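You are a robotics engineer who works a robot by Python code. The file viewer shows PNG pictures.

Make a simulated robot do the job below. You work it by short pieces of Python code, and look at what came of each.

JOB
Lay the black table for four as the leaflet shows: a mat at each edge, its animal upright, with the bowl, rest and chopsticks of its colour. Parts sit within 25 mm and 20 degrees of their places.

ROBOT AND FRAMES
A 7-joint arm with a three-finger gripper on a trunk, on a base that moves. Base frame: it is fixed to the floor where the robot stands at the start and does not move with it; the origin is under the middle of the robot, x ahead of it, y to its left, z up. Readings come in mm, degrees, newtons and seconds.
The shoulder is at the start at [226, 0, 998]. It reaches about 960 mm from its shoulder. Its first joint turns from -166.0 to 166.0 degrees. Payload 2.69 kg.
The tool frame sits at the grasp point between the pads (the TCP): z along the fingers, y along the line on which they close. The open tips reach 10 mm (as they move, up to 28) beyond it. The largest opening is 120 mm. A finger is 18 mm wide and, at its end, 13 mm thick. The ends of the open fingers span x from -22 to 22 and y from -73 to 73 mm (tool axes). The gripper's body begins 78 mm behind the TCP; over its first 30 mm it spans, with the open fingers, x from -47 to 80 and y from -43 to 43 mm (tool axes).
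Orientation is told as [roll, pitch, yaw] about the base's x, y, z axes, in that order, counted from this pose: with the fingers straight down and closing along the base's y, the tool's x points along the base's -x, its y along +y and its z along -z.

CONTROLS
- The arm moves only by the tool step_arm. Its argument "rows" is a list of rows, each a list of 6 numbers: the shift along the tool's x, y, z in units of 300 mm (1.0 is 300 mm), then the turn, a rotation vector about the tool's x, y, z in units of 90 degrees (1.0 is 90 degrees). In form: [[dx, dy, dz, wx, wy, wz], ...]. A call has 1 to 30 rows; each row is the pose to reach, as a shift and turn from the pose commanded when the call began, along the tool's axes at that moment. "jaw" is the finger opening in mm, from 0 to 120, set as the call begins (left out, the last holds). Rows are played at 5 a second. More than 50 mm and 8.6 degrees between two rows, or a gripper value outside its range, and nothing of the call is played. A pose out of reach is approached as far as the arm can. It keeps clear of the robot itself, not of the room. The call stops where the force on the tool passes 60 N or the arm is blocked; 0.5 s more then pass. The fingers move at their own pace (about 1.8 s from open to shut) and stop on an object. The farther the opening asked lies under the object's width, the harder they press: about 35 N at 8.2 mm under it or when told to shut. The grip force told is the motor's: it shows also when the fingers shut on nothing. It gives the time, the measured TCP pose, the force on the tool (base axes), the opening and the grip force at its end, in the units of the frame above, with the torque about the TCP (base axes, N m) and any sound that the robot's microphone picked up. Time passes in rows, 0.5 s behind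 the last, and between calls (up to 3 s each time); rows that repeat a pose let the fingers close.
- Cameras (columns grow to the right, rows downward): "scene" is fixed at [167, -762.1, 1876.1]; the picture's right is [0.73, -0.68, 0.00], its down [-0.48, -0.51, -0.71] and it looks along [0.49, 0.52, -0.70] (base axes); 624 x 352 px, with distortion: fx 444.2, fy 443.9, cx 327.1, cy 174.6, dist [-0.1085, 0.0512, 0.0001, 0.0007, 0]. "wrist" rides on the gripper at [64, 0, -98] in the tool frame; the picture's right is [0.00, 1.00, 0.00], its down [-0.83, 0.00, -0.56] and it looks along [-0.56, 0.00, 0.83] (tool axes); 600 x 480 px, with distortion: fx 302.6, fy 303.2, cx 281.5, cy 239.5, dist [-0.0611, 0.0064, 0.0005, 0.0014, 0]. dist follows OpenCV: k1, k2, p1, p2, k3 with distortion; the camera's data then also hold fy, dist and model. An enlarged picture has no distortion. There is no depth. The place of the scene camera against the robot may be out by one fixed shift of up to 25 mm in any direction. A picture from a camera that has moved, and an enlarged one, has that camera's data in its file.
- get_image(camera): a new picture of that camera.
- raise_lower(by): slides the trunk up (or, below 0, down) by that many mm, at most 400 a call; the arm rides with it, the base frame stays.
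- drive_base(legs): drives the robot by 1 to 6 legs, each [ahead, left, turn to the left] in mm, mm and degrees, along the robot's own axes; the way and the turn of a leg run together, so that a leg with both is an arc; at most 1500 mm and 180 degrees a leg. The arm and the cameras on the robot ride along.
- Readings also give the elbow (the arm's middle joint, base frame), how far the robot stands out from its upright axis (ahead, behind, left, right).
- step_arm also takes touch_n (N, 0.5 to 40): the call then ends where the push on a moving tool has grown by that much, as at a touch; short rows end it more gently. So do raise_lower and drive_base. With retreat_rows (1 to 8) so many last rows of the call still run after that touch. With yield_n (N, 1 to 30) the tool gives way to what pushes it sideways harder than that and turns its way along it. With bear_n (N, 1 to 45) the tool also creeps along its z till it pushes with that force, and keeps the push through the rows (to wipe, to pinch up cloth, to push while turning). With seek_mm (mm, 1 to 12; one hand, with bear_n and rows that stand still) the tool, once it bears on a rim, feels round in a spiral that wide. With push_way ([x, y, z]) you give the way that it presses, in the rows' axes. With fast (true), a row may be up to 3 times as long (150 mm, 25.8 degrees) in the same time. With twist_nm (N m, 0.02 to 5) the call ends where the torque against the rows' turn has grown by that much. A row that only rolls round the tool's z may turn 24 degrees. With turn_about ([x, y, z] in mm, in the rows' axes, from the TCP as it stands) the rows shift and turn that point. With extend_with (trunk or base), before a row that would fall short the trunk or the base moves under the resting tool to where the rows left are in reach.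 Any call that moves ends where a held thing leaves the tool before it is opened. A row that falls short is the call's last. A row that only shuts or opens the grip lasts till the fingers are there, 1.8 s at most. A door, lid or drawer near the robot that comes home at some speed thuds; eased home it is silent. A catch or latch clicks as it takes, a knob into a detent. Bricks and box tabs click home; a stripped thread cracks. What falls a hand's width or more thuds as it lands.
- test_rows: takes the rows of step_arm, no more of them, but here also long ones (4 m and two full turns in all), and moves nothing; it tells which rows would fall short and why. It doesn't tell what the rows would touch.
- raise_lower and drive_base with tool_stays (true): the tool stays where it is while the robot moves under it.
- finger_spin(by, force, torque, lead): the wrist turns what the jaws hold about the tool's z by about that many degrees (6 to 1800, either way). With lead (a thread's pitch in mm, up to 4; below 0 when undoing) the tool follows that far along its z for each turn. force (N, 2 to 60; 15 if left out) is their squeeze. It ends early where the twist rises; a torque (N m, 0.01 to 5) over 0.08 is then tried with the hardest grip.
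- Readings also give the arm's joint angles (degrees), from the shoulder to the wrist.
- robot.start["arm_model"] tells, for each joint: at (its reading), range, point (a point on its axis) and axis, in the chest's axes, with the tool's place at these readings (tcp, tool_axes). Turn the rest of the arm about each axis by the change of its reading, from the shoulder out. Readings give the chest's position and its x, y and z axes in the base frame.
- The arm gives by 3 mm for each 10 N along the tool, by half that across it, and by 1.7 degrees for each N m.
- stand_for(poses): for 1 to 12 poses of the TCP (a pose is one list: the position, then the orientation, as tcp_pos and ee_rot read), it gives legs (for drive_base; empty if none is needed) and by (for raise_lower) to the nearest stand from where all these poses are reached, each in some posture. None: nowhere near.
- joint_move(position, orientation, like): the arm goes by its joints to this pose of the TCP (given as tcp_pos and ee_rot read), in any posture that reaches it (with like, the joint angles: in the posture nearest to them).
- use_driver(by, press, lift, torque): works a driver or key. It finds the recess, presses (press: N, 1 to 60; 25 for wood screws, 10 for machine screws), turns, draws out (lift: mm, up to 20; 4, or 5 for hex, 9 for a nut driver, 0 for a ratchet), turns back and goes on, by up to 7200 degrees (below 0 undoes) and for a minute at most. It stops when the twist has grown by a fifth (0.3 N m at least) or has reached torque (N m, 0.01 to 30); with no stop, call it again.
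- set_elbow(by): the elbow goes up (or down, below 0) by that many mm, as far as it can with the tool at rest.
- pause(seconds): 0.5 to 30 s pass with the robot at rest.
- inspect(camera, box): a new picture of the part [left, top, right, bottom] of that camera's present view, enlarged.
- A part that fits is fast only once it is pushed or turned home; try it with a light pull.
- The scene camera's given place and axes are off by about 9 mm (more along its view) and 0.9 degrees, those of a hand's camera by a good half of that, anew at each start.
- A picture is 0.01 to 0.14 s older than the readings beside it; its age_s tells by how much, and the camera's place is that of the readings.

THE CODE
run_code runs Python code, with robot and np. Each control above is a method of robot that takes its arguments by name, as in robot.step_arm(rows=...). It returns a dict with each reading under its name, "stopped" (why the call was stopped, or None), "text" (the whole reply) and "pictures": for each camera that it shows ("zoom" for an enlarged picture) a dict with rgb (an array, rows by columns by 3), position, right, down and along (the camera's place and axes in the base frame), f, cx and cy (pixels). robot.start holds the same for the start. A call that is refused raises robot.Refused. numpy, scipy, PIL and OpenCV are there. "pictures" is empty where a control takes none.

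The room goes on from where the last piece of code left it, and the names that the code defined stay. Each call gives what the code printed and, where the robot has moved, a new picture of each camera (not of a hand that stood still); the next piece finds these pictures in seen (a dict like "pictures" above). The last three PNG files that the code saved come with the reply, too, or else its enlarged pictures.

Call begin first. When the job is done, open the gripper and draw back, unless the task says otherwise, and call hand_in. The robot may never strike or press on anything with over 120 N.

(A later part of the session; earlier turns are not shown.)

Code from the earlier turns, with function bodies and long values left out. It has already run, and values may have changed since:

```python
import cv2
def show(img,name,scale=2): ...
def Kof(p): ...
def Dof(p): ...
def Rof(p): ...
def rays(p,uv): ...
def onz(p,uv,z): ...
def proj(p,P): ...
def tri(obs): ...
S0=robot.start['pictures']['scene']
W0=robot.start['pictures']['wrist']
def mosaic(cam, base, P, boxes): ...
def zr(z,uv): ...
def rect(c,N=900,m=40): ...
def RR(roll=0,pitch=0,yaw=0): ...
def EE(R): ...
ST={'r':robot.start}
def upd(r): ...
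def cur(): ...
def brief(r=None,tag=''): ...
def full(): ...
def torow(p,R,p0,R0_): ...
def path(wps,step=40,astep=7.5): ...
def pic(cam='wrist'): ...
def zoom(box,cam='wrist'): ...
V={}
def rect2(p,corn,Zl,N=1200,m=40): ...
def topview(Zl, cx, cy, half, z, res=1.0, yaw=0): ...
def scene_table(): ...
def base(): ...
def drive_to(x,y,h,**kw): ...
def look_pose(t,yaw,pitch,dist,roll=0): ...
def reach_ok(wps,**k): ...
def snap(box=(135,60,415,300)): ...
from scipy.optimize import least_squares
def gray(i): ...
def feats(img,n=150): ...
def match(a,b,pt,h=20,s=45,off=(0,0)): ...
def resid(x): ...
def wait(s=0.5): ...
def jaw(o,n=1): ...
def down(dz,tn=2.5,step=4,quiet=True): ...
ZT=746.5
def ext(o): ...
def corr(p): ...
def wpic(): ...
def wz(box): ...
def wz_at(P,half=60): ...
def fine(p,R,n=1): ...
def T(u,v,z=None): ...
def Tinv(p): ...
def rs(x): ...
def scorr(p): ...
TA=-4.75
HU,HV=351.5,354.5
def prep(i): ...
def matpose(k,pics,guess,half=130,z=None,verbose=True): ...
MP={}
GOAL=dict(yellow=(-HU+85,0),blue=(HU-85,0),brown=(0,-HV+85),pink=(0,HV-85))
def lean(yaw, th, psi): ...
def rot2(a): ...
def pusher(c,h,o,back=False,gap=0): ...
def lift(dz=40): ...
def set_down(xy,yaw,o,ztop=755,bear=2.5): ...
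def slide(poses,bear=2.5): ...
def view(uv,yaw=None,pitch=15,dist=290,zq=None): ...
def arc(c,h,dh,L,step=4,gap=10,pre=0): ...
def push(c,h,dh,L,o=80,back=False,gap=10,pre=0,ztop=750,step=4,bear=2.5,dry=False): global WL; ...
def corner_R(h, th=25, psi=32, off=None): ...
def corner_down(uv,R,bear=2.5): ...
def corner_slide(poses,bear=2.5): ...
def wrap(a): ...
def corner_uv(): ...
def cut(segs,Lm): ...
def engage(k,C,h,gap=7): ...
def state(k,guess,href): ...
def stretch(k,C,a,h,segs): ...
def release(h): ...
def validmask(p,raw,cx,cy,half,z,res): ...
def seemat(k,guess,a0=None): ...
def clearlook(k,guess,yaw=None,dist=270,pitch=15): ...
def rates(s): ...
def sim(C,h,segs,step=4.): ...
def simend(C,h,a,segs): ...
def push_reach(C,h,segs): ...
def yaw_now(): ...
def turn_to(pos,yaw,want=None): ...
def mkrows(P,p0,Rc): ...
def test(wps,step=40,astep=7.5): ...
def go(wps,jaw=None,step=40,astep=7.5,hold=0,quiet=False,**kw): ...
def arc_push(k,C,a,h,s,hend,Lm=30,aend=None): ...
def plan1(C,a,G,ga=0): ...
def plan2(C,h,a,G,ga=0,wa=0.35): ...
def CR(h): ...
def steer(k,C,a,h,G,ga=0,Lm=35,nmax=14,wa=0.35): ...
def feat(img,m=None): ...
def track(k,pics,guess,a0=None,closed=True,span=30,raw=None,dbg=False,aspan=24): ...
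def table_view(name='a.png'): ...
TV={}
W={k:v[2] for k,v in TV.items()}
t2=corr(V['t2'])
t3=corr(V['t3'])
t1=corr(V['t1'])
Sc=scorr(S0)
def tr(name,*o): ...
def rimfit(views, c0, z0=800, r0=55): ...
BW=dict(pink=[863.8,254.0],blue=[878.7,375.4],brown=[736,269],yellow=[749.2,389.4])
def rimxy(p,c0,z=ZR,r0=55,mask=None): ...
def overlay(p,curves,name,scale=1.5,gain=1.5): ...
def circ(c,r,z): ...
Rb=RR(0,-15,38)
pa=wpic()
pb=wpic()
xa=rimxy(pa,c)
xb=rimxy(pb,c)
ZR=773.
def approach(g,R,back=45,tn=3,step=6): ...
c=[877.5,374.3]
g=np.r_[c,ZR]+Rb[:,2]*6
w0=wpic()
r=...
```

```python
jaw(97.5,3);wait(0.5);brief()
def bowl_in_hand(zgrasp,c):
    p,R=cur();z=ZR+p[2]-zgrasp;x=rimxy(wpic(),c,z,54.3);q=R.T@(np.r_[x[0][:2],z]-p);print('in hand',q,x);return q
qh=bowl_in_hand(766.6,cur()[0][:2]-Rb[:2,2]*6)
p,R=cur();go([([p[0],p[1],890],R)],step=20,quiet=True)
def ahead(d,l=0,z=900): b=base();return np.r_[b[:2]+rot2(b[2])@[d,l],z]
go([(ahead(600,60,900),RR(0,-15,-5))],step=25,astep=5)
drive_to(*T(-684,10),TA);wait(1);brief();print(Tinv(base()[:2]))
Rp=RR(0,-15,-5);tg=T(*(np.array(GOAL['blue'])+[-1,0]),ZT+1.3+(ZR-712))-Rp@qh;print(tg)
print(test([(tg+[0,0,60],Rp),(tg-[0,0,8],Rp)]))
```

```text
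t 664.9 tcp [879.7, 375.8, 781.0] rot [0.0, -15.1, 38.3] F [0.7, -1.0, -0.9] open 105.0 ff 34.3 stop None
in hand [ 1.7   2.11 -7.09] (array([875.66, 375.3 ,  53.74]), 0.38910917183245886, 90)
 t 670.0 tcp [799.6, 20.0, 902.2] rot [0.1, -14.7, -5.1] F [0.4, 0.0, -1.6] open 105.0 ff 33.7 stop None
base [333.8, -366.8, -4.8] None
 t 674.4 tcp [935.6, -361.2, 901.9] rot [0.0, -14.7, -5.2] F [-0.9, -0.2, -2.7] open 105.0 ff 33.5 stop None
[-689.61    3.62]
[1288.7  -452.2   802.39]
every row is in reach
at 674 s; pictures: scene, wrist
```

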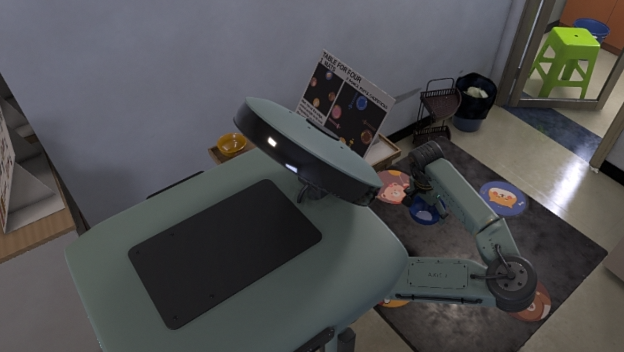

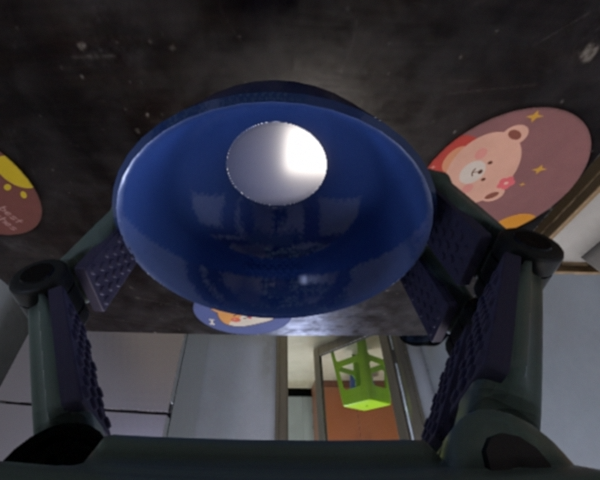

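```python
def put_down(tg,R,hover=14,tn=2.0,over=10):
    p,_=cur();zz=max(p[2],tg[2]+50)
    go([(np.r_[tg[:2],min(zz,tg[2]+70)],R)],step=22,astep=5,quiet=True);wait(0.7)
    go([(tg+[0,0,hover],R)],step=12,quiet=True);fine(tg+[0,0,hover],R)
    r=go([(tg-[0,0,over],R)],step=1.5,touch_n=tn);r2=wait(0.7);print('mean F',r2.get('mean force'),'dz %.1f'%(r2['tcp_pos'][2]-tg[2]),'dxy',np.array(r2['tcp_pos'][:2])-tg[:2])
    return r
qh[1]=0.5;tg=T(*(np.array(GOAL['blue'])+[-1,0]),ZT+1.3+(ZR-712))-Rp@qh
r=put_down(tg,Rp)
show(wpic()['rgb'],'a.png',1)
```

```text
t 686.1 tcp [1289.8, -450.0, 794.7] rot [0.1, -14.6, -4.8] F [0.0, -0.9, -1.9] open 105.0 ff 33.8 stop stopped in row 16: the force on the tool changed by as much as was asked; the commanded pose now lies on the row's line, as far along as the tool got
mean F [0.21, 0.42, -1.59] dz -7.5 dxy [1.16 0.6 ]
at 687 s; pictures: scene, wrist, a.png
```

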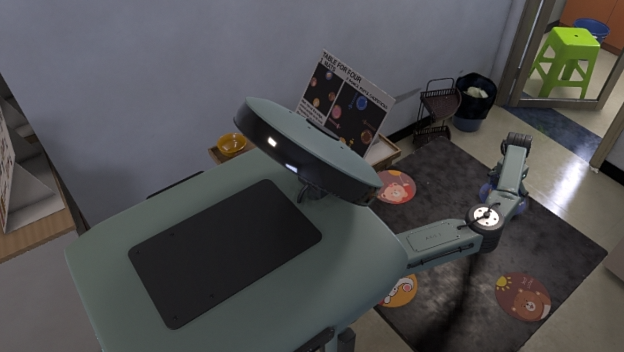

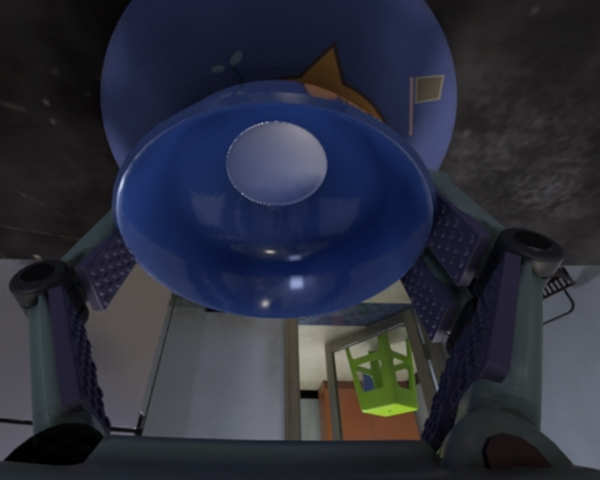

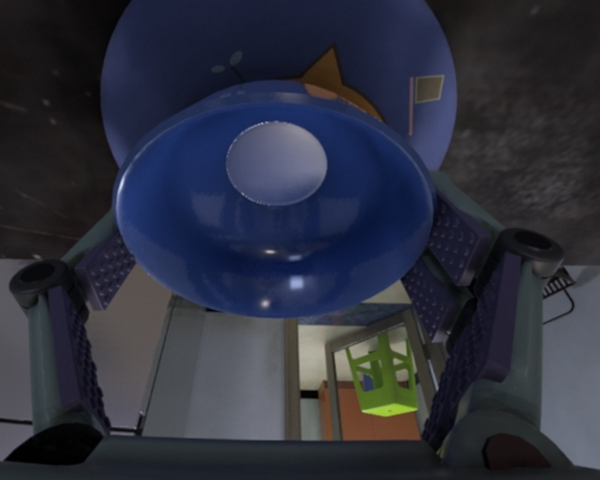

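```python
def seat(maxn=3,thr=-0.6):
    for i in range(maxn):
        p,R=cur();upd(robot.step_arm(rows=mkrows([(p-[0,0,0.7],R)],p,R)));r=wait(0.6)
        print('seat',r['tcp_pos'],r.get('mean force'))
        if r['mean force'][2]>thr: break
seat()
jaw(120,3);wait(0.5);p,R=cur();go([(p-R[:,2]*60,R)],step=10)
go([(T(190,0,920),RR(0,5,-5))],quiet=True);wait(1)
HB=53.5
p=wpic();x=rimxy(p,T(*GOAL['blue']),ZT+1.3+HB,54.5);print(Tinv(x[0][:2]),x)
overlay(p,[circ(x[0],x[0][2],ZT+1.3+HB),circ(T(*MP['blue'][0]),79.3,ZT+1.3)],'a.png')
```

```text
seat [1288.9, -449.0, 795.4] [0.41, -0.41, -0.85]
seat [1288.8, -450.0, 795.3] [0.43, 0.12, -0.04]
 t 692.2 tcp [1276.1, -448.4, 850.8] rot [0.0, -15.0, -5.3] F [-0.3, 0.1, -0.3] open 119.9 ff 0.1 stop None
[264.92   0.1 ] (array([1284.86, -449.65,   54.55]), 0.672240082457833, 90)
at 694 s; pictures: scene, wrist, a.png
```

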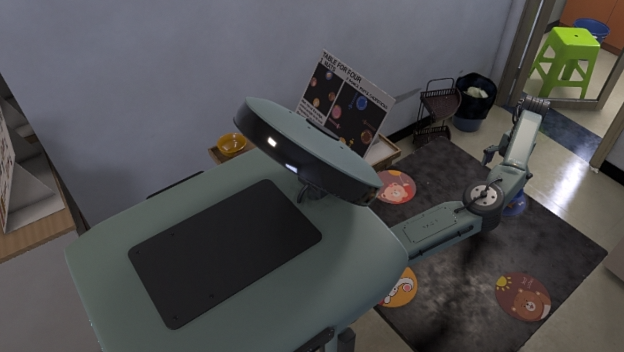

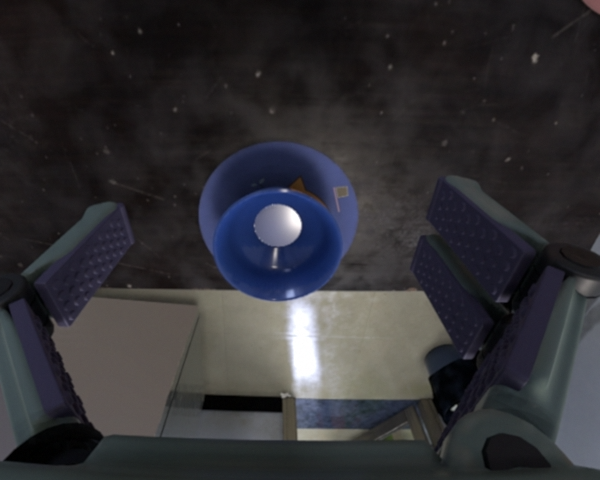

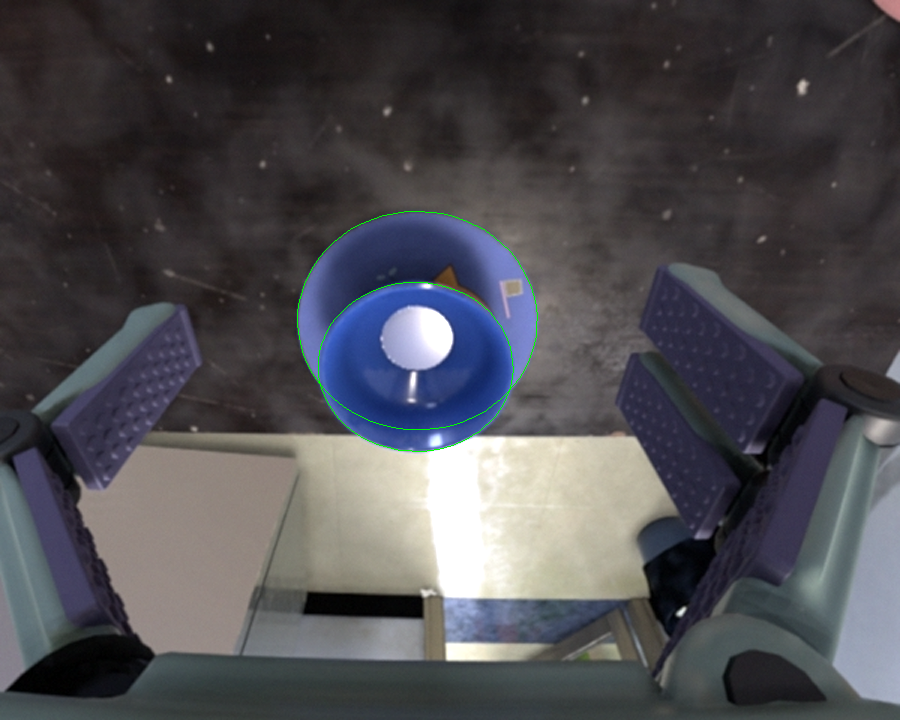

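```python
ZR=771.5
def home(z=930):
    p,R=cur()
    if p[2]<z-30: go([([p[0],p[1],z],R)],step=25,quiet=True)
    return turn_to(ahead(580,0,z),base()[2],want=-110)
def to_trolley(x=200,y=20):
    drive_to(x,y,TA);wait(1)
def pick_bowl(k,yaw,pitch=-10):
    c=BW[k];R=RR(0,pitch,yaw)
    w=look_pose(np.r_[c,ZR],yaw,22,230)
    ok,t=reach_ok([w,(np.r_[c,ZR]-R[:,2]*60,R),(np.r_[c,ZR]+R[:,2]*6,R)])
    if not ok: print(t);return None
    go([w],jaw=120,quiet=True);wait(1);p=wpic();x=rimxy(p,c,ZR,54.5);print(x)
    overlay(p,[circ(x[0],x[0][2],ZR)],'a.png',1)
    if np.hypot(*(x[0][:2]-c))>6 or x[1]>0.8: print('doubtful');return None
    c=x[0][:2]-R[:2,1]*1.0;g=np.r_[c,ZR]+R[:,2]*6
    r=approach(g,R)
    if r['stopped']: return None
    jaw(101,3);jaw(97.5,3);wait(0.5);p,Rr=cur();zg=p[2];q=Rr.T@(np.r_[c,ZR]-p);q[1]=0
    go([(p+[0,0,15],R)],step=5,quiet=True);r=wait(1.0);print(r.get('mean force'),r['opening'],r['finger_force'],'q',q)
    if r['opening']<102 or r['mean force'][2]>-0.8: print('no hold?');return None
    go([([p[0],p[1],890],R)],step=20,quiet=True)
    return q
def place_bowl(k,q,R):
    c=(np.array(GOAL[k])+MP[k][0])/2;tg=T(*c,ZT+1.3+HB+1)-R@q
    r=put_down(tg,R,hover=12,over=8)
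    if not r['stopped']: print('no touch');return False
    seat();jaw(120,3);wait(0.5);p,R=cur();go([(p-R[:,2]*60,R)],step=10,quiet=True)
    go([look_pose(T(*c,800),EE(R)[2],15,230)],quiet=True);wait(1)
    p=wpic();x=rimxy(p,T(*c),ZT+1.3+HB,54.5);print(k,'bowl at',Tinv(x[0][:2]),x[1:])
    overlay(p,[circ(x[0],x[0][2],ZT+1.3+HB),circ(T(*MP[k][0]),79.3,ZT+1.3)],'b.png',1);return True
home();to_trolley()
q=pick_bowl('pink',-5)
if q is not None:
    R=RR(0,-10,-20);print(test([([860,-100,890],R),(T(*GOAL['pink'],860),R),(T(*GOAL['pink'],790),R)]))
```

```text
turned 0 j [65.7, 104.0, -69.3, 126.5, -66.6, 97.8, -115.4]
base [205.9, 28.9, -4.2] None
(array([863.4 , 252.12,  54.67]), 0.28266098598983547, 90)
 t 709.0 tcp [864.5, 252.6, 767.4] rot [0.1, -9.9, -4.8] F [0.6, 0.1, 0.2] open 119.9 ff 0.0 stop None
[-0.05, 0.16, -1.19] 108.4 34.6 q [ 0.25  0.   -3.7 ]
every row is in reach
at 715 s; pictures: scene, wrist, a.png
```

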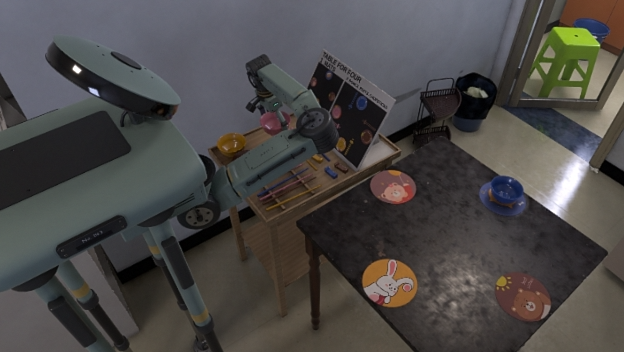

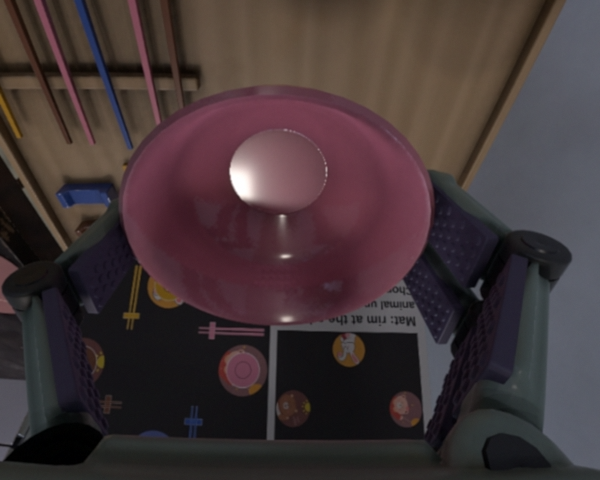

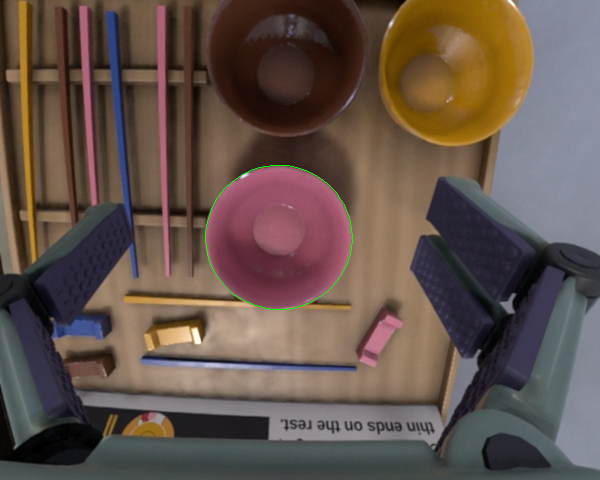

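```python
R=RR(0,-10,-35)
ok,t=reach_ok([([860,-130,890],R),(T(*GOAL['pink'],860),R),(T(*GOAL['pink'],790),R)]);print(t)
if ok:
    go([([860,-130,890],R)],step=22,astep=5)
    place_bowl('pink',q,R)
```

```text
every row is in reach
 t 719.2 tcp [861.4, -129.0, 890.4] rot [-0.2, -10.2, -35.3] F [0.9, 1.0, -2.2] open 108.4 ff 34.8 stop None
 t 728.0 tcp [1046.3, -159.9, 797.2] rot [0.2, -10.0, -35.3] F [-0.3, 0.5, -1.2] open 108.4 ff 34.3 stop stopped in row 12: the force on the tool changed by as much as was asked; the commanded pose now lies on the row's line, as far along as the tool got
mean F [0.08, 0.23, -1.38] dz -1.4 dxy [ 1.28 -0.55]
seat [1046.4, -159.9, 796.9] [0.08, 0.09, -0.57]
pink bowl at [  2.14 270.69] (0.18394115842345826, 90)
at 735 s; pictures: scene, wrist, b.png
```

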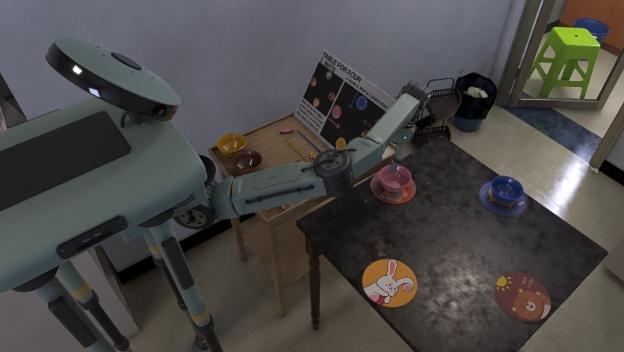

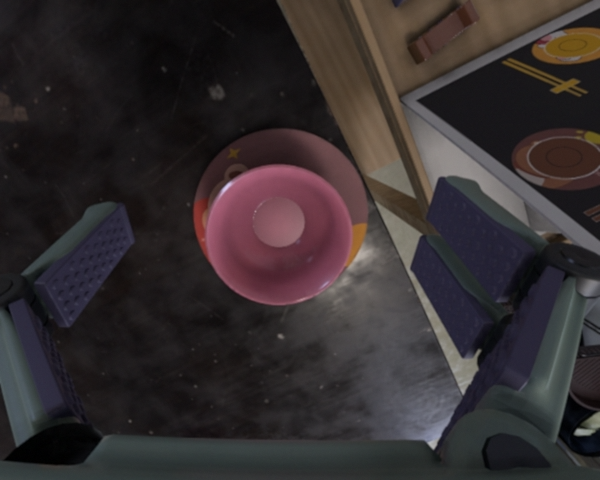

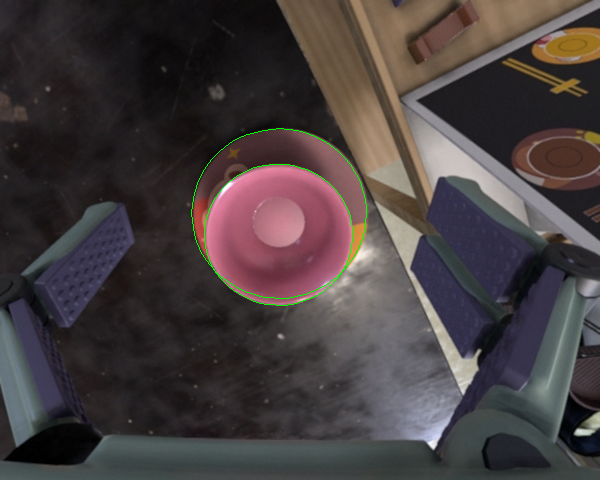

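```python
go([([850,-130,930],RR(0,5,-40)),([790,150,930],RR(0,10,-60))],quiet=True)
q=pick_bowl('brown',-70)
if q is not None:
    R=RR(0,-10,-30)
    go([(ahead(590,0,900),R)],step=22,astep=5)
    drive_to(*T(-730,-100),TA);wait(1)
    print(test([(T(*GOAL['brown'],860),R),(T(*GOAL['brown'],790),R)]))
```

```text
(array([735.23, 267.55,  54.8 ]), 0.3765671897838416, 90)
 t 745.9 tcp [734.9, 265.4, 764.8] rot [0.1, -9.8, -70.2] F [0.5, 0.5, 0.2] open 120.1 ff 0.1 stop None
[0.03, 0.01, -1.58] 108.2 34.5 q [ 0.71  0.   -6.52]
 t 755.3 tcp [791.2, -15.7, 902.0] rot [0.0, -9.6, -30.3] F [0.1, 0.0, -2.1] open 108.2 ff 34.1 stop None
base [275.3, -473.8, -4.4] None
every row is in reach
at 761 s; pictures: scene, wrist, a.png
```

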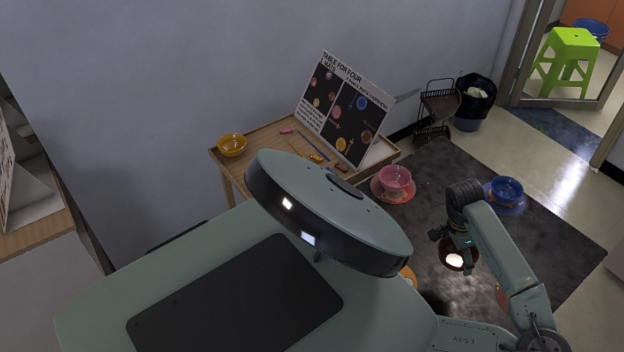

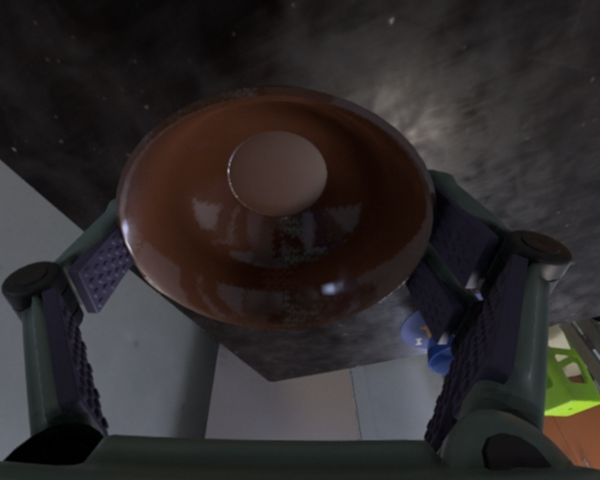

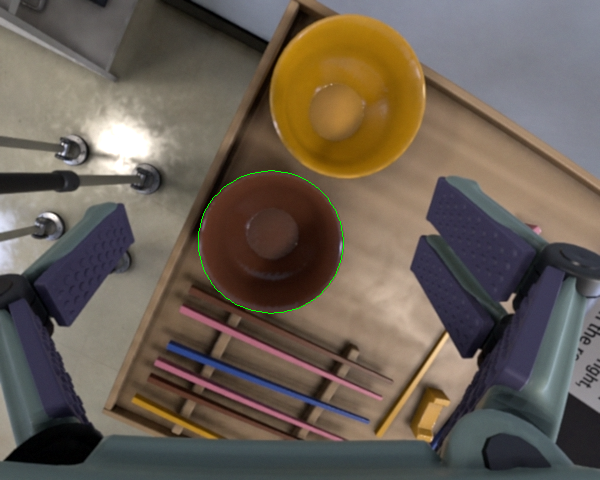

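```python
if place_bowl('brown',q,R):
    home();to_trolley()
    q=pick_bowl('yellow',-5)
    if q is not None:
        R=RR(0,-10,-20)
        go([(ahead(590,0,900),R)],step=22,astep=5)
        drive_to(*T(-860,50),TA);wait(1)
        print(test([(T(*GOAL['yellow'],860),R),(T(*GOAL['yellow'],790),R)]))
```

```text
t 769.7 tcp [998.8, -696.3, 794.6] rot [-0.1, -10.0, -29.6] F [0.5, 0.3, -1.3] open 108.2 ff 34.4 stop stopped in row 12: the force on the tool changed by as much as was asked; the commanded pose now lies on the row's line, as far along as the tool got
mean F [0.32, 0.0, -0.79] dz -1.6 dxy [-1.37  0.4 ]
seat [998.9, -696.4, 794.4] [0.81, 0.0, -0.79]
seat [998.8, -696.4, 794.4] [0.05, -0.39, -0.85]
seat [998.8, -696.4, 794.3] [0.28, -0.3, 2.18]
brown bowl at [  -0.63 -269.84] (0.7080722237929891, 90)
turned 25 j [68.0, 108.6, -69.8, 126.3, -63.6, 94.5, -117.1]
base [203.4, 30.4, -3.8] None
(array([747.64, 388.52,  53.36]), 0.7752092360256029, 90)
 t 794.8 tcp [749.1, 387.3, 763.3] rot [0.1, -10.1, -5.0] F [-0.3, -0.1, 0.9] open 119.9 ff 0.0 stop None
[-0.05, 0.17, -1.51] 108.4 34.2 q [-0.02  0.   -7.92]
 t 804.9 tcp [793.0, -10.0, 898.1] rot [0.2, -10.2, -19.9] F [-0.1, 0.2, -1.2] open 108.4 ff 34.2 stop None
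base [167.2, -299.6, -3.3] None
every row is in reach
at 809 s; pictures: scene, wrist, b.png, a.png
```

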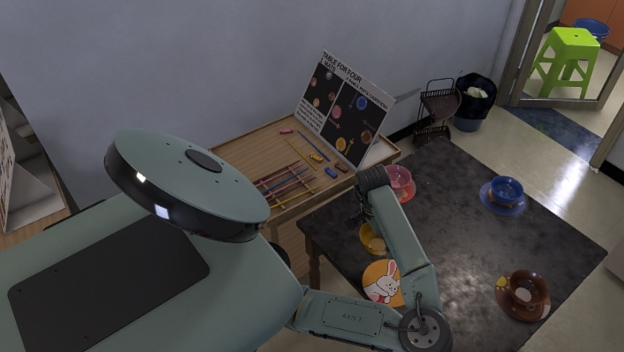

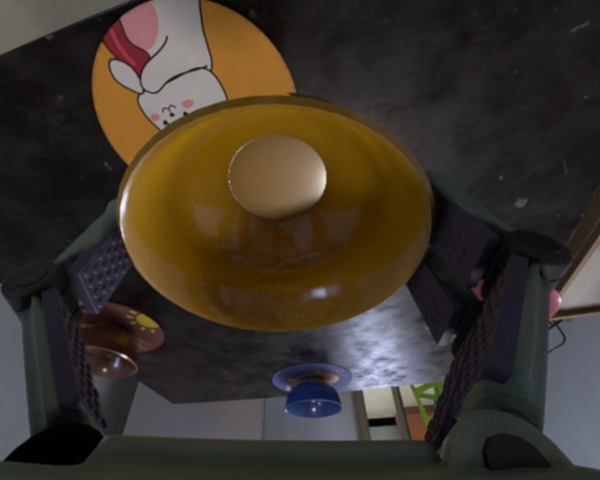

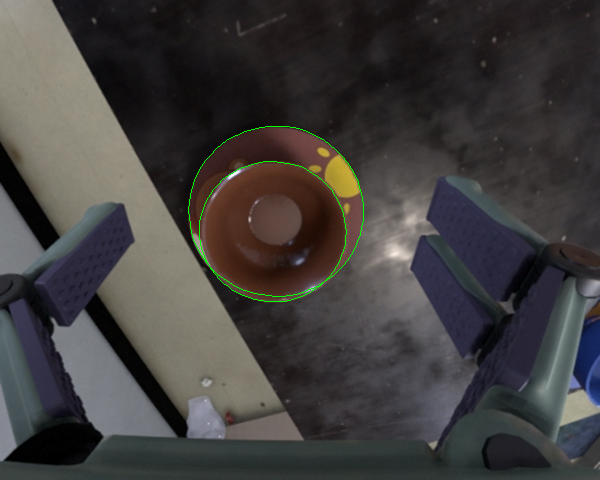

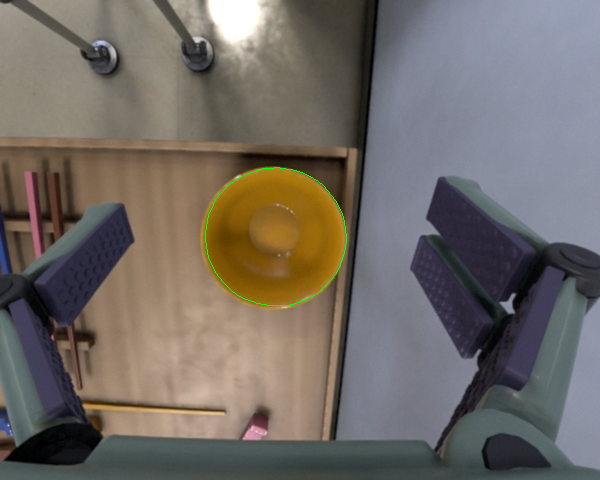

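```python
if place_bowl('yellow',q,R):
    home();to_trolley()
    # tray height by touch, where the bowls stood
    go([([800,330,850],RR(0,0,-5))],jaw=20,quiet=True);wait(1);fine([800,330,755],RR(0,0,-5))
    r=down(25,2.0,step=1.5);ZY=wait(0.5)['tcp_pos'][2]-ext(20);print('tray z',ZY)
    lift(100)
    RV={}
    for nm,(t,yaw,pitch,dist) in dict(a=([965,100,720],-8,20,230),b=([985,290,720],-8,20,230),c=([965,110,720],-98,15,230),d=([790,130,730],-8,25,250)).items():
        w=look_pose(t,yaw,pitch,dist);ok,tt=reach_ok([w]);print(w[0],tt)
        if ok:
            go([w],jaw=120,quiet=True);wait(1.2);RV[nm]=[wz([150,100,410,308]),wz([150,200,410,408]),wpic()]
    img,tW,tI=topview(RV['a'][:2]+RV['b'][:2],975,190,200,ZY+8,0.3,-8)
    show((img[350:1000]*1.5).clip(0,255),'a.png',1)
    show((np.hstack([RV['a'][0]['rgb'],RV['c'][0]['rgb']])*1.5).clip(0,255),'c.png',1.3)
```

```text
t 816.4 tcp [753.7, -405.1, 793.8] rot [0.2, -10.0, -20.1] F [0.5, 0.3, -1.6] open 108.4 ff 34.0 stop stopped in row 11: the force on the tool changed by as much as was asked; the commanded pose now lies on the row's line, as far along as the tool got
mean F [-0.16, 0.06, -1.11] dz -1.2 dxy [-1.63 -0.39]
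seat [753.8, -405.1, 793.3] [0.09, -0.06, -0.13]
yellow bowl at [-266.45    2.01] (0.5333363564265525, 90)
turned 16 j [67.4, 107.6, -70.4, 125.3, -64.0, 95.1, -117.9]
base [200.8, 17.5, -5.0] None
tray z 721.4
[936.85 103.96 829.33] every row is in reach
[956.85 293.96 829.33] every row is in reach
[970.27 147.48 826.44] every row is in reach
[768.34 133.04 861.16] every row is in reach
at 854 s; pictures: scene, wrist, b.png, a.png, c.png
```

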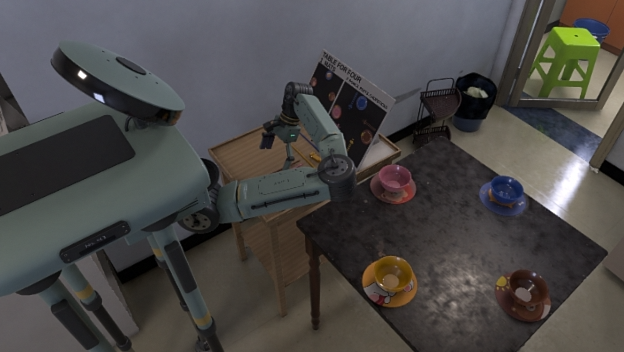

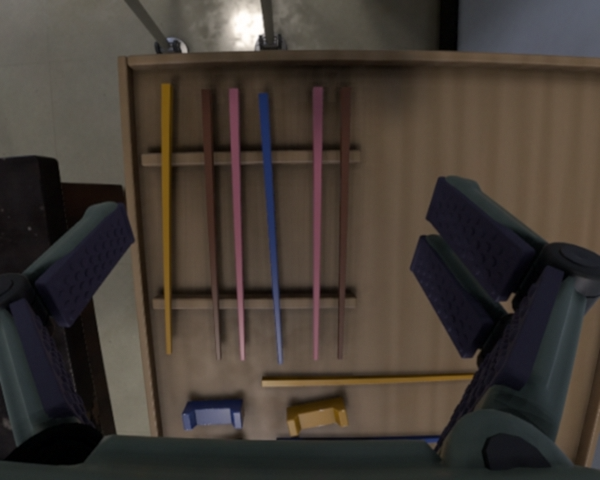

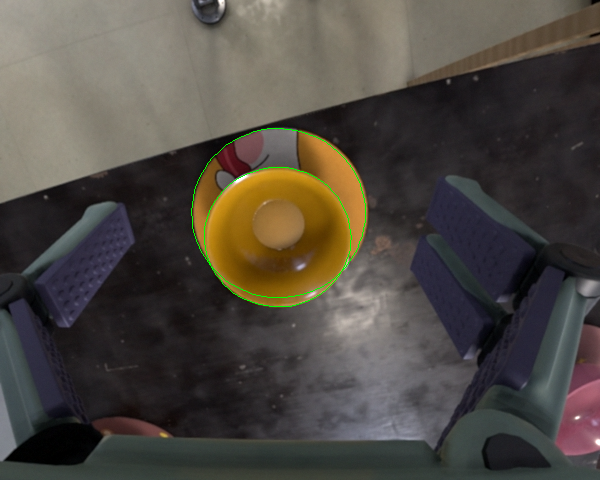

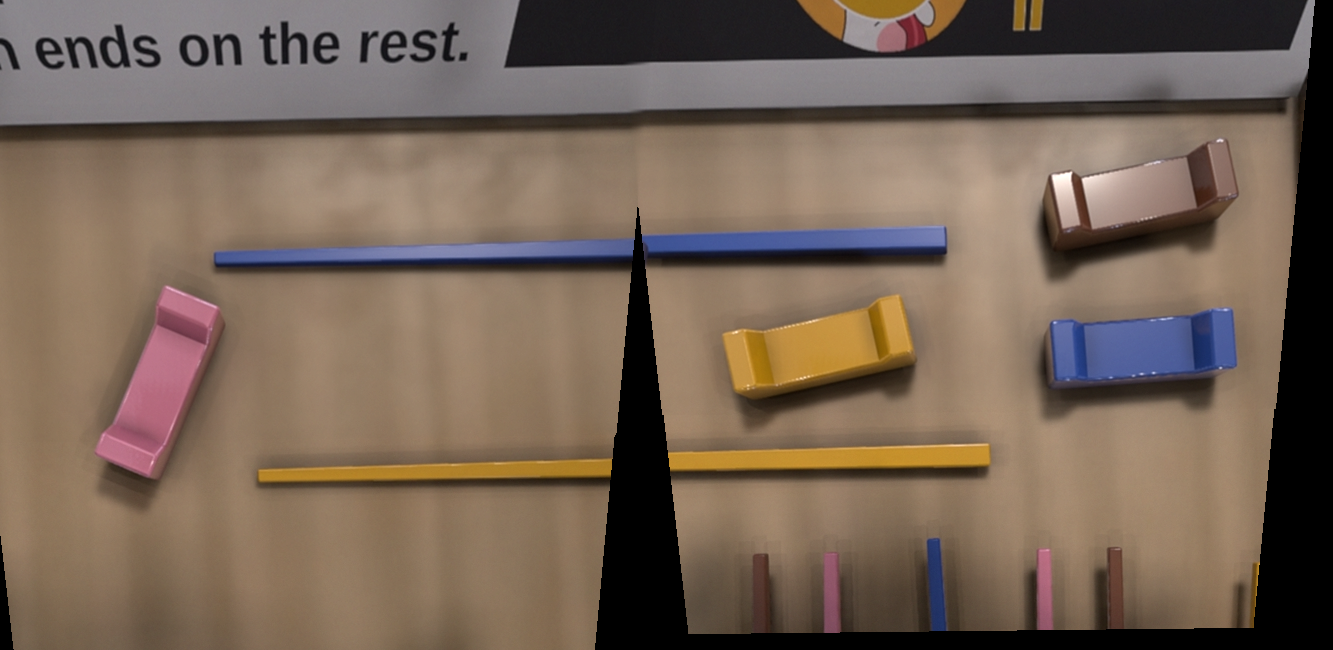

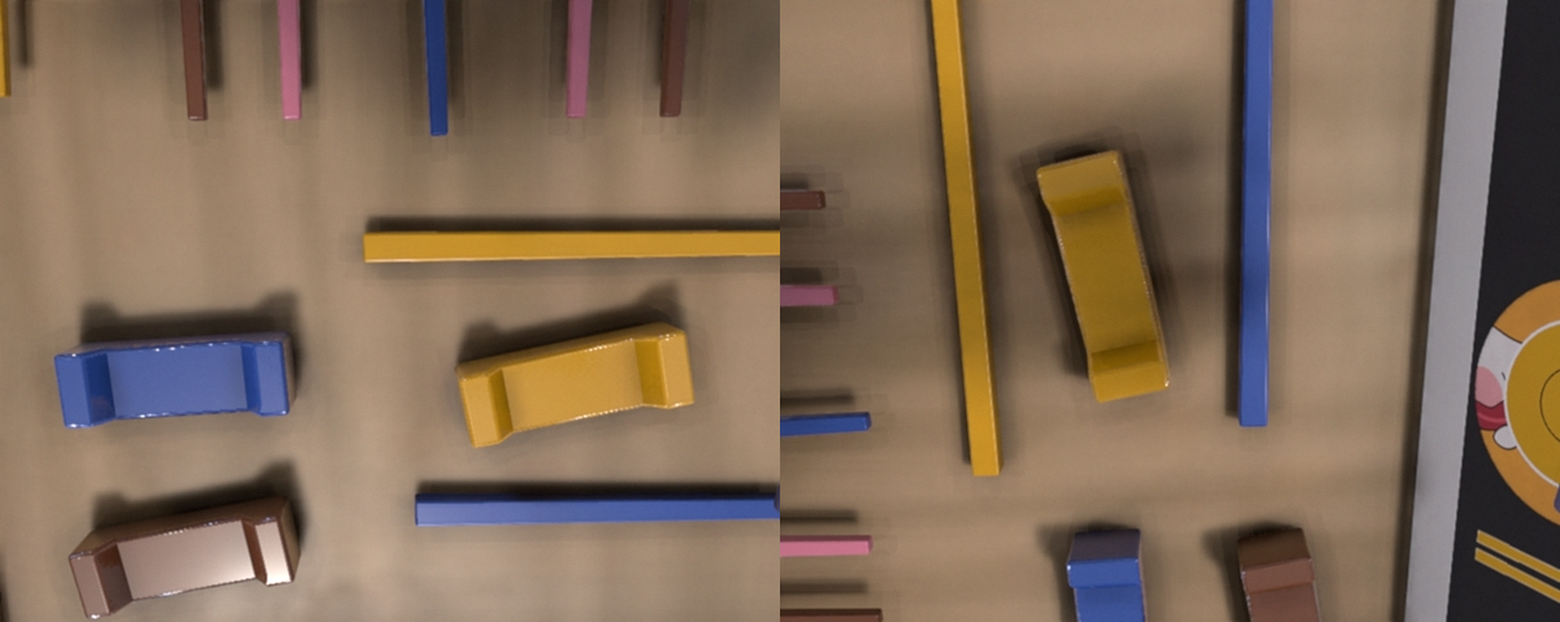

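```python
A_,C_=RV['a'][0],RV['c'][0]
def ac(a,c): return [(A_,np.array(a)/1.3),(C_,(np.array(c)-[780,0])/1.3)]
tr('yel stick thick top',*ac([365,248],[987,475]))
tr('blue stick thick top',*ac([416,511],[1253,426]))
tr('yel rest horn -y near',*ac([460,376],[1096,401]));tr('yel rest horn -y far',*ac([474,446],[1168,391]))
tr('yel rest horn +y near',*ac([686,332],[1038,168]));tr('yel rest horn +y far',*ac([693,403],[1118,151]))
tr('rack blue tip',*ac([439,134],[869,423]))
for xy in ([830,300],[940,360]):
    go([([*xy,830],RR(0,0,-5))],jaw=20,quiet=True);wait(1.5);fine([*xy,757],RR(0,0,-5))
    r=down(25,2.5,step=1.5);r=upd(robot.step_arm(rows=[[0]*6]*5,bear_n=3));print('tray z',r['tcp_pos'][2]-ext(20),r['opening'],r.get('mean force'))
    lift(70)
```

```text
yel stick thick top [921.47  99.3  723.92] [0.8 0.8]
blue stick thick top [989.43 103.15 722.83] [0.9 0.9]
yel rest horn -y near [953.29 117.91 733.58] [0.7 0.7]
yel rest horn -y far [970.27 119.04 736.08] [1. 1.]
yel rest horn +y near [949.54 171.35 733.88] [0.6 0.6]
yel rest horn +y far [967.03 172.5  732.82] [0.6 0.6]
rack blue tip [898.54 119.3  732.13] [0.9 0.9]
tray z 721.0 20.5 [0.22, -0.13, 2.86]
tray z 739.0 20.5 [-0.62, -0.13, 3.27]
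at 872 s; pictures: scene, wrist
```

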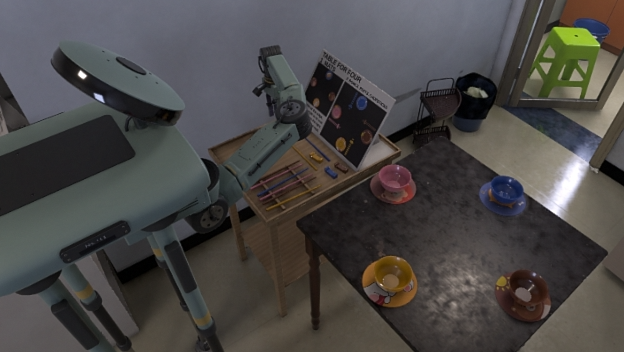

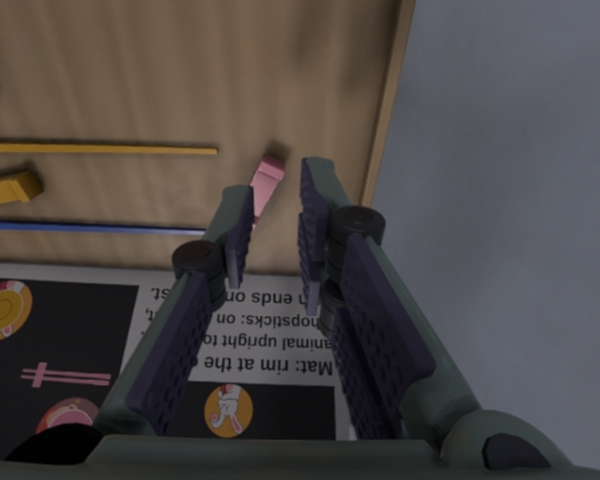

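```python
ZY=720.5;ZYV=717.5   # tray height by touch, and as the camera sees it
_,tW,_=topview(RV['a'][:1],975,190,200,729.4,0.3,-8)
def RP(u,v,ang): return dict(c=tW([u,v+350])[0],a=-8-90+ang)
RS=dict(blue=RP(1140,347,2.9),brown=RP(1139,193,10.8),yellow=RP(821.5,349,10.5),pink=RP(160,381,68))
print(RS)
def rectP(c,a,l,w,z): return np.array([np.r_[c+rot2(a)@[i*l/2,j*w/2],z] for i,j in((1,1),(1,-1),(-1,-1),(-1,1),(1,1))])
def foot(xy,yaw,o):
    f=lambda a,b:xy+rot2(yaw)@[a,b]
    return [np.array([f(x0,y0),f(x1,y0),f(x1,y1),f(x0,y1),f(x0,y0)]) for x0,x1,y0,y1 in((4,22,o/2,o/2+13),(-22,-4,o/2,o/2+13),(-9,9,-o/2-13,-o/2))]
def tv_overlay(pics,c,z,half,res,yaw,curves,curves2=(),gain=1.5):
    img,tW,tI=topview(pics,c[0],c[1],half,z,res,yaw);img=np.ascontiguousarray((img*gain).clip(0,255).astype(np.uint8))
    for P in curves: cv2.polylines(img,[np.int32(tI(P).round())],False,(0,255,0),1)
    for P in curves2: cv2.polylines(img,[np.int32(tI(P).round())],False,(0,255,255),1)
    return img,tW
def look_down(t,yaw,dist=190,pitch=28,half=110):
    w=look_pose(t,yaw,pitch,dist);ok,tt=reach_ok([w])
    if not ok: print(tt);return None
    go([w],jaw=120,quiet=True,step=30);wait(1.2);return wz_at(t,half)
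go([([900,330,870],RR(0,10,-40))],jaw=120,quiet=True)
r_=RS['pink'];zp=look_down(np.r_[r_['c'],728],-60,pitch=20)
i1,_=tv_overlay([zp],r_['c'],728.5,55,0.2,-8,[rectP(r_['c'],r_['a'],54,18,0)])
go([([900,150,870],RR(0,10,-90))],quiet=True)
r_=RS['blue'];zb=look_down(np.r_[r_['c']+[20,0],728],-95)
i2,_=tv_overlay([zb],r_['c']+[20,0],728.5,55,0.2,-8,[rectP(RS[k]['c'],RS[k]['a'],54,18,0) for k in('blue','brown')],foot(r_['c'],r_['a'],28))
show(np.hstack([i1,i2]),'a.png',1.3)
```

```text
{'blue': {'c': array([946.  ,  50.48]), 'a': -95.1}, 'brown': {'c': array([991.79,  44.35]), 'a': -87.2}, 'yellow': {'c': array([958.7 , 145.18]), 'a': -87.5}, 'pink': {'c': array([976.82, 343.04]), 'a': -30}}
at 881 s; pictures: scene, wrist, a.png
```

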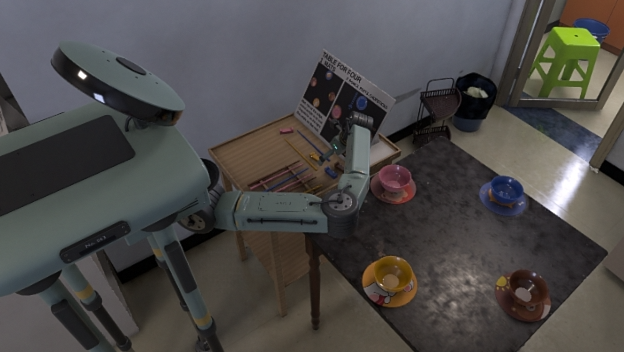

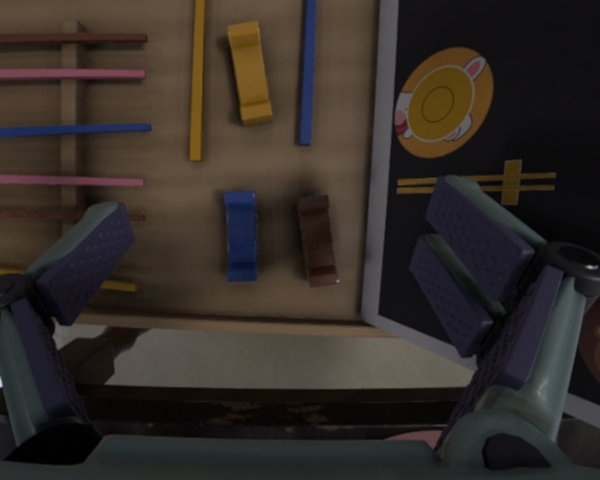

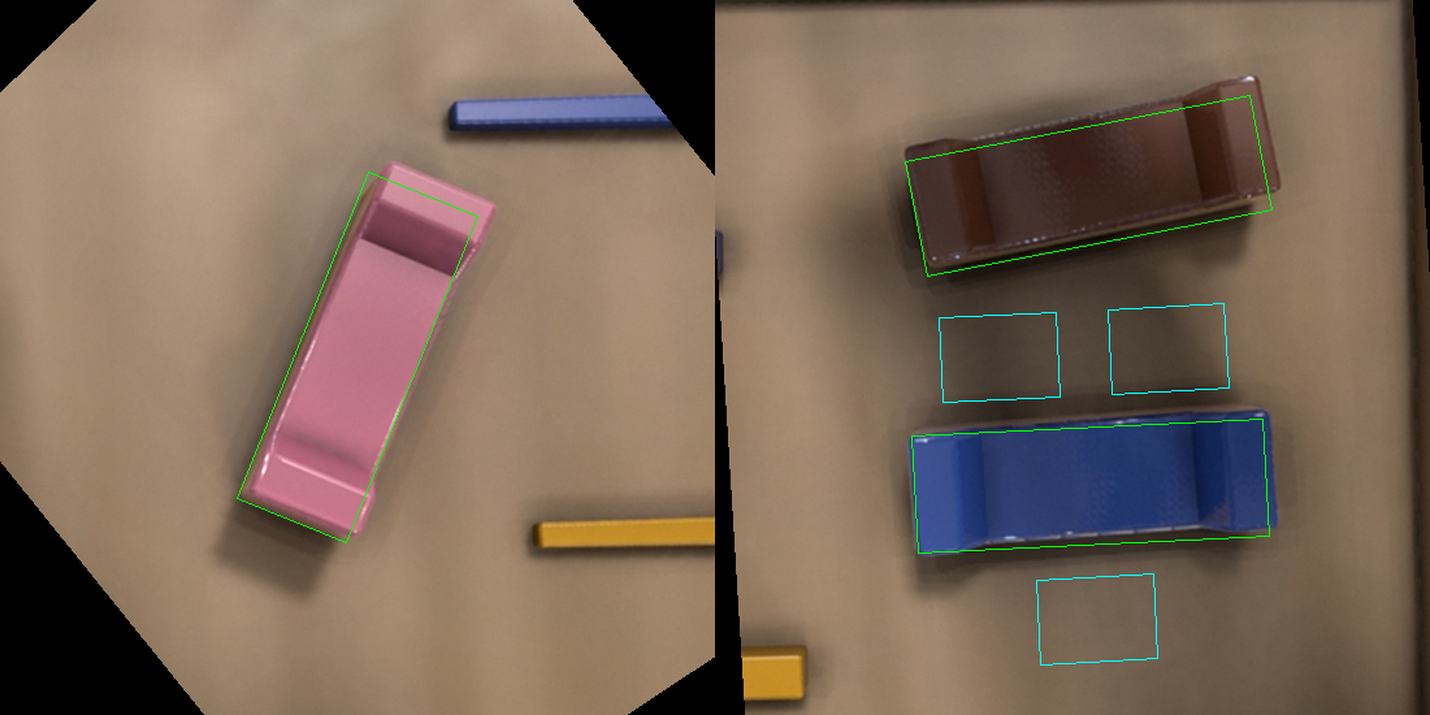

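```python
def grasp_low(xy,yaw,o,zs,clear=1.5,close=11,hover=26,expect=None,ztol=3.5):
    """fingers down at xy, feel the surface zs with the tips, rise by clear, shut to close"""
    R=RR(0,0,yaw);zt=zs+ext(o)
    p,_=cur()
    if abs(ST['r']['opening']-o)>1.5: jaw(o,2)
    go([(np.r_[xy,max(zt+hover+25,min(p[2],zt+90))],R)],quiet=True,step=25);wait(0.8)
    go([(np.r_[xy,zt+hover],R)],quiet=True,step=10);fine(np.r_[xy,zt+hover],R)
    e=np.array(ST['r']['tcp_pos'][:2])-xy
    if np.linalg.norm(e)>1.2: fine(np.r_[xy,zt+hover],R);e=np.array(ST['r']['tcp_pos'][:2])-xy
    global WH;WH=wpic()
    r=go([(np.r_[xy,zt-4],R)],step=2,touch_n=2.2,quiet=True);r=wait(0.5)
    dz=r['tcp_pos'][2]-zt;print('hover err',e,'touch dz %.1f'%dz,'xy err',np.array(r['tcp_pos'][:2])-xy)
    if dz>ztol: print('stopped high');return False
    p,Rc_=cur();rise=clear+max(0,ext(close+6)-ext(o),28-ext(o) if o>45>close else 0)
    upd(robot.step_arm(rows=mkrows([(p+[0,0,rise],Rc_)],p,Rc_)))
    global ZG;ZG=rise
    jaw(close,4);r=wait(0.5);print('grip',r['opening'],r['finger_force'],r.get('mean force'),r['tcp_pos']);return True
r_=RS['blue'];c=r_['c']+[0.7,0]
if grasp_low(c,r_['a'],28,ZY):
    z0=cur()[0][2];p,R=cur();go([(p+[0,0,40],R)],step=8,quiet=True);r=wait(0.8);print(r['opening'],r['finger_force'],r.get('mean force'))
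    show(np.hstack([WH['rgb'][:479],(wz([200,130,360,290])['rgb']*1.6).clip(0,255)]),'a.png',1)
```

```text
hover err [-0.2  -0.58] touch dz 2.1 xy err [ 0.2  -0.98]
grip 17.9 27.9 [0.15, 0.19, -0.42] [947.2, 50.5, 750.9]
17.9 27.7 [-0.05, -0.09, -0.06]
at 898 s; pictures: scene, wrist, a.png
```

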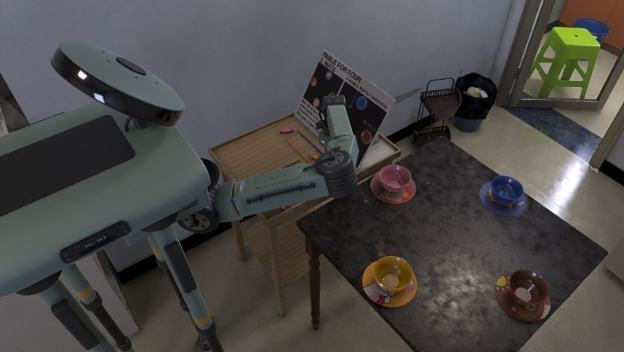

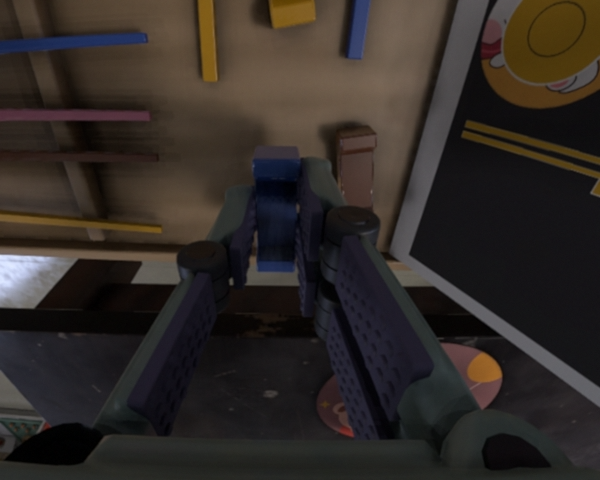

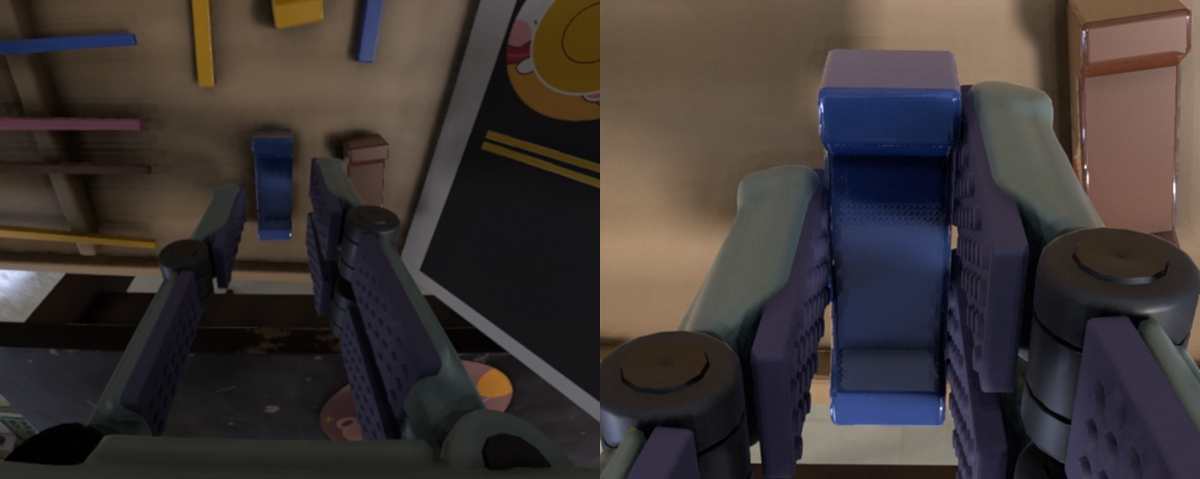

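```python
SEAT=dict(yellow=0,brown=90,blue=180,pink=-90)   # direction in which the diner looks (table frame)
def seat_uv(k,right,fromedge):
    a=SEAT[k];H=HU if a%180==0 else HV
    return rot2(a)@np.array([-H+fromedge,-right])
RGOAL={k:seat_uv(k,121.3,195.3) for k in SEAT};print(RGOAL)
def carry(yaw,z=900):
    p,R=cur();go([([p[0],p[1],z],R)],step=22,quiet=True)
    p,R=cur()
    if p[0]>880 and p[1]>-100: go([([850,p[1],z],R)],step=25,quiet=True)
    return turn_to(ahead(590,0,z),yaw)
def place_low(xy,R,zt,o_rel,tn=2.0):
    tg=np.r_[xy,zt];ok,t=reach_ok([(tg+[0,0,70],R),(tg-[0,0,5],R)])
    if not ok: print(t);return False
    p,_=cur();go([(np.r_[xy,max(p[2],zt+70)],R)],step=25,astep=5,quiet=True)
    r=put_down(tg,R,hover=10,tn=tn,over=6)
    if not r['stopped']: print('no touch');return False
    jaw(o_rel,3);wait(0.5);p,R=cur();go([(p+[0,0,30],R),(p+[0,0,70],R)],step=8,quiet=True);return True
def check_rest(k,yaw=None,name='a.png'):
    c=T(*RGOAL[k]);z=look_down(np.r_[c,ZT+11],EE(cur()[1])[2] if yaw is None else yaw,dist=220,pitch=24,half=80)
    im,tW=tv_overlay([z],c,ZT+10,45,0.15,TA,[rectP(c,TA+SEAT[k]+90,54,18,0)]);show(im,name,1)
carry(-95);drive_to(*T(-700,60),TA);wait(1)
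if place_low(T(*RGOAL['blue']),RR(0,0,TA-90),ZT+29.5,34): check_rest('blue')
```

```text
{'yellow': array([-156.2, -121.3]), 'brown': array([ 121.3, -159.2]), 'blue': array([156.2, 121.3]), 'pink': array([-121.3,  159.2])}
turned 0 j [67.2, 105.6, -74.2, 126.2, -68.0, 92.7, -28.3]
base [333.3, -297.1, -4.4] None
 t 914.9 tcp [1186.5, -320.9, 775.3] rot [-0.1, 0.0, -94.9] F [0.1, -0.1, 0.5] open 17.9 ff 28.0 stop stopped in row 8: the force on the tool changed by as much as was asked; the commanded pose now lies on the row's line, as far along as the tool got
mean F [-0.25, -0.02, 0.18] dz -0.7 dxy [-0.05 -1.03]
at 922 s; pictures: scene, wrist, a.png
```

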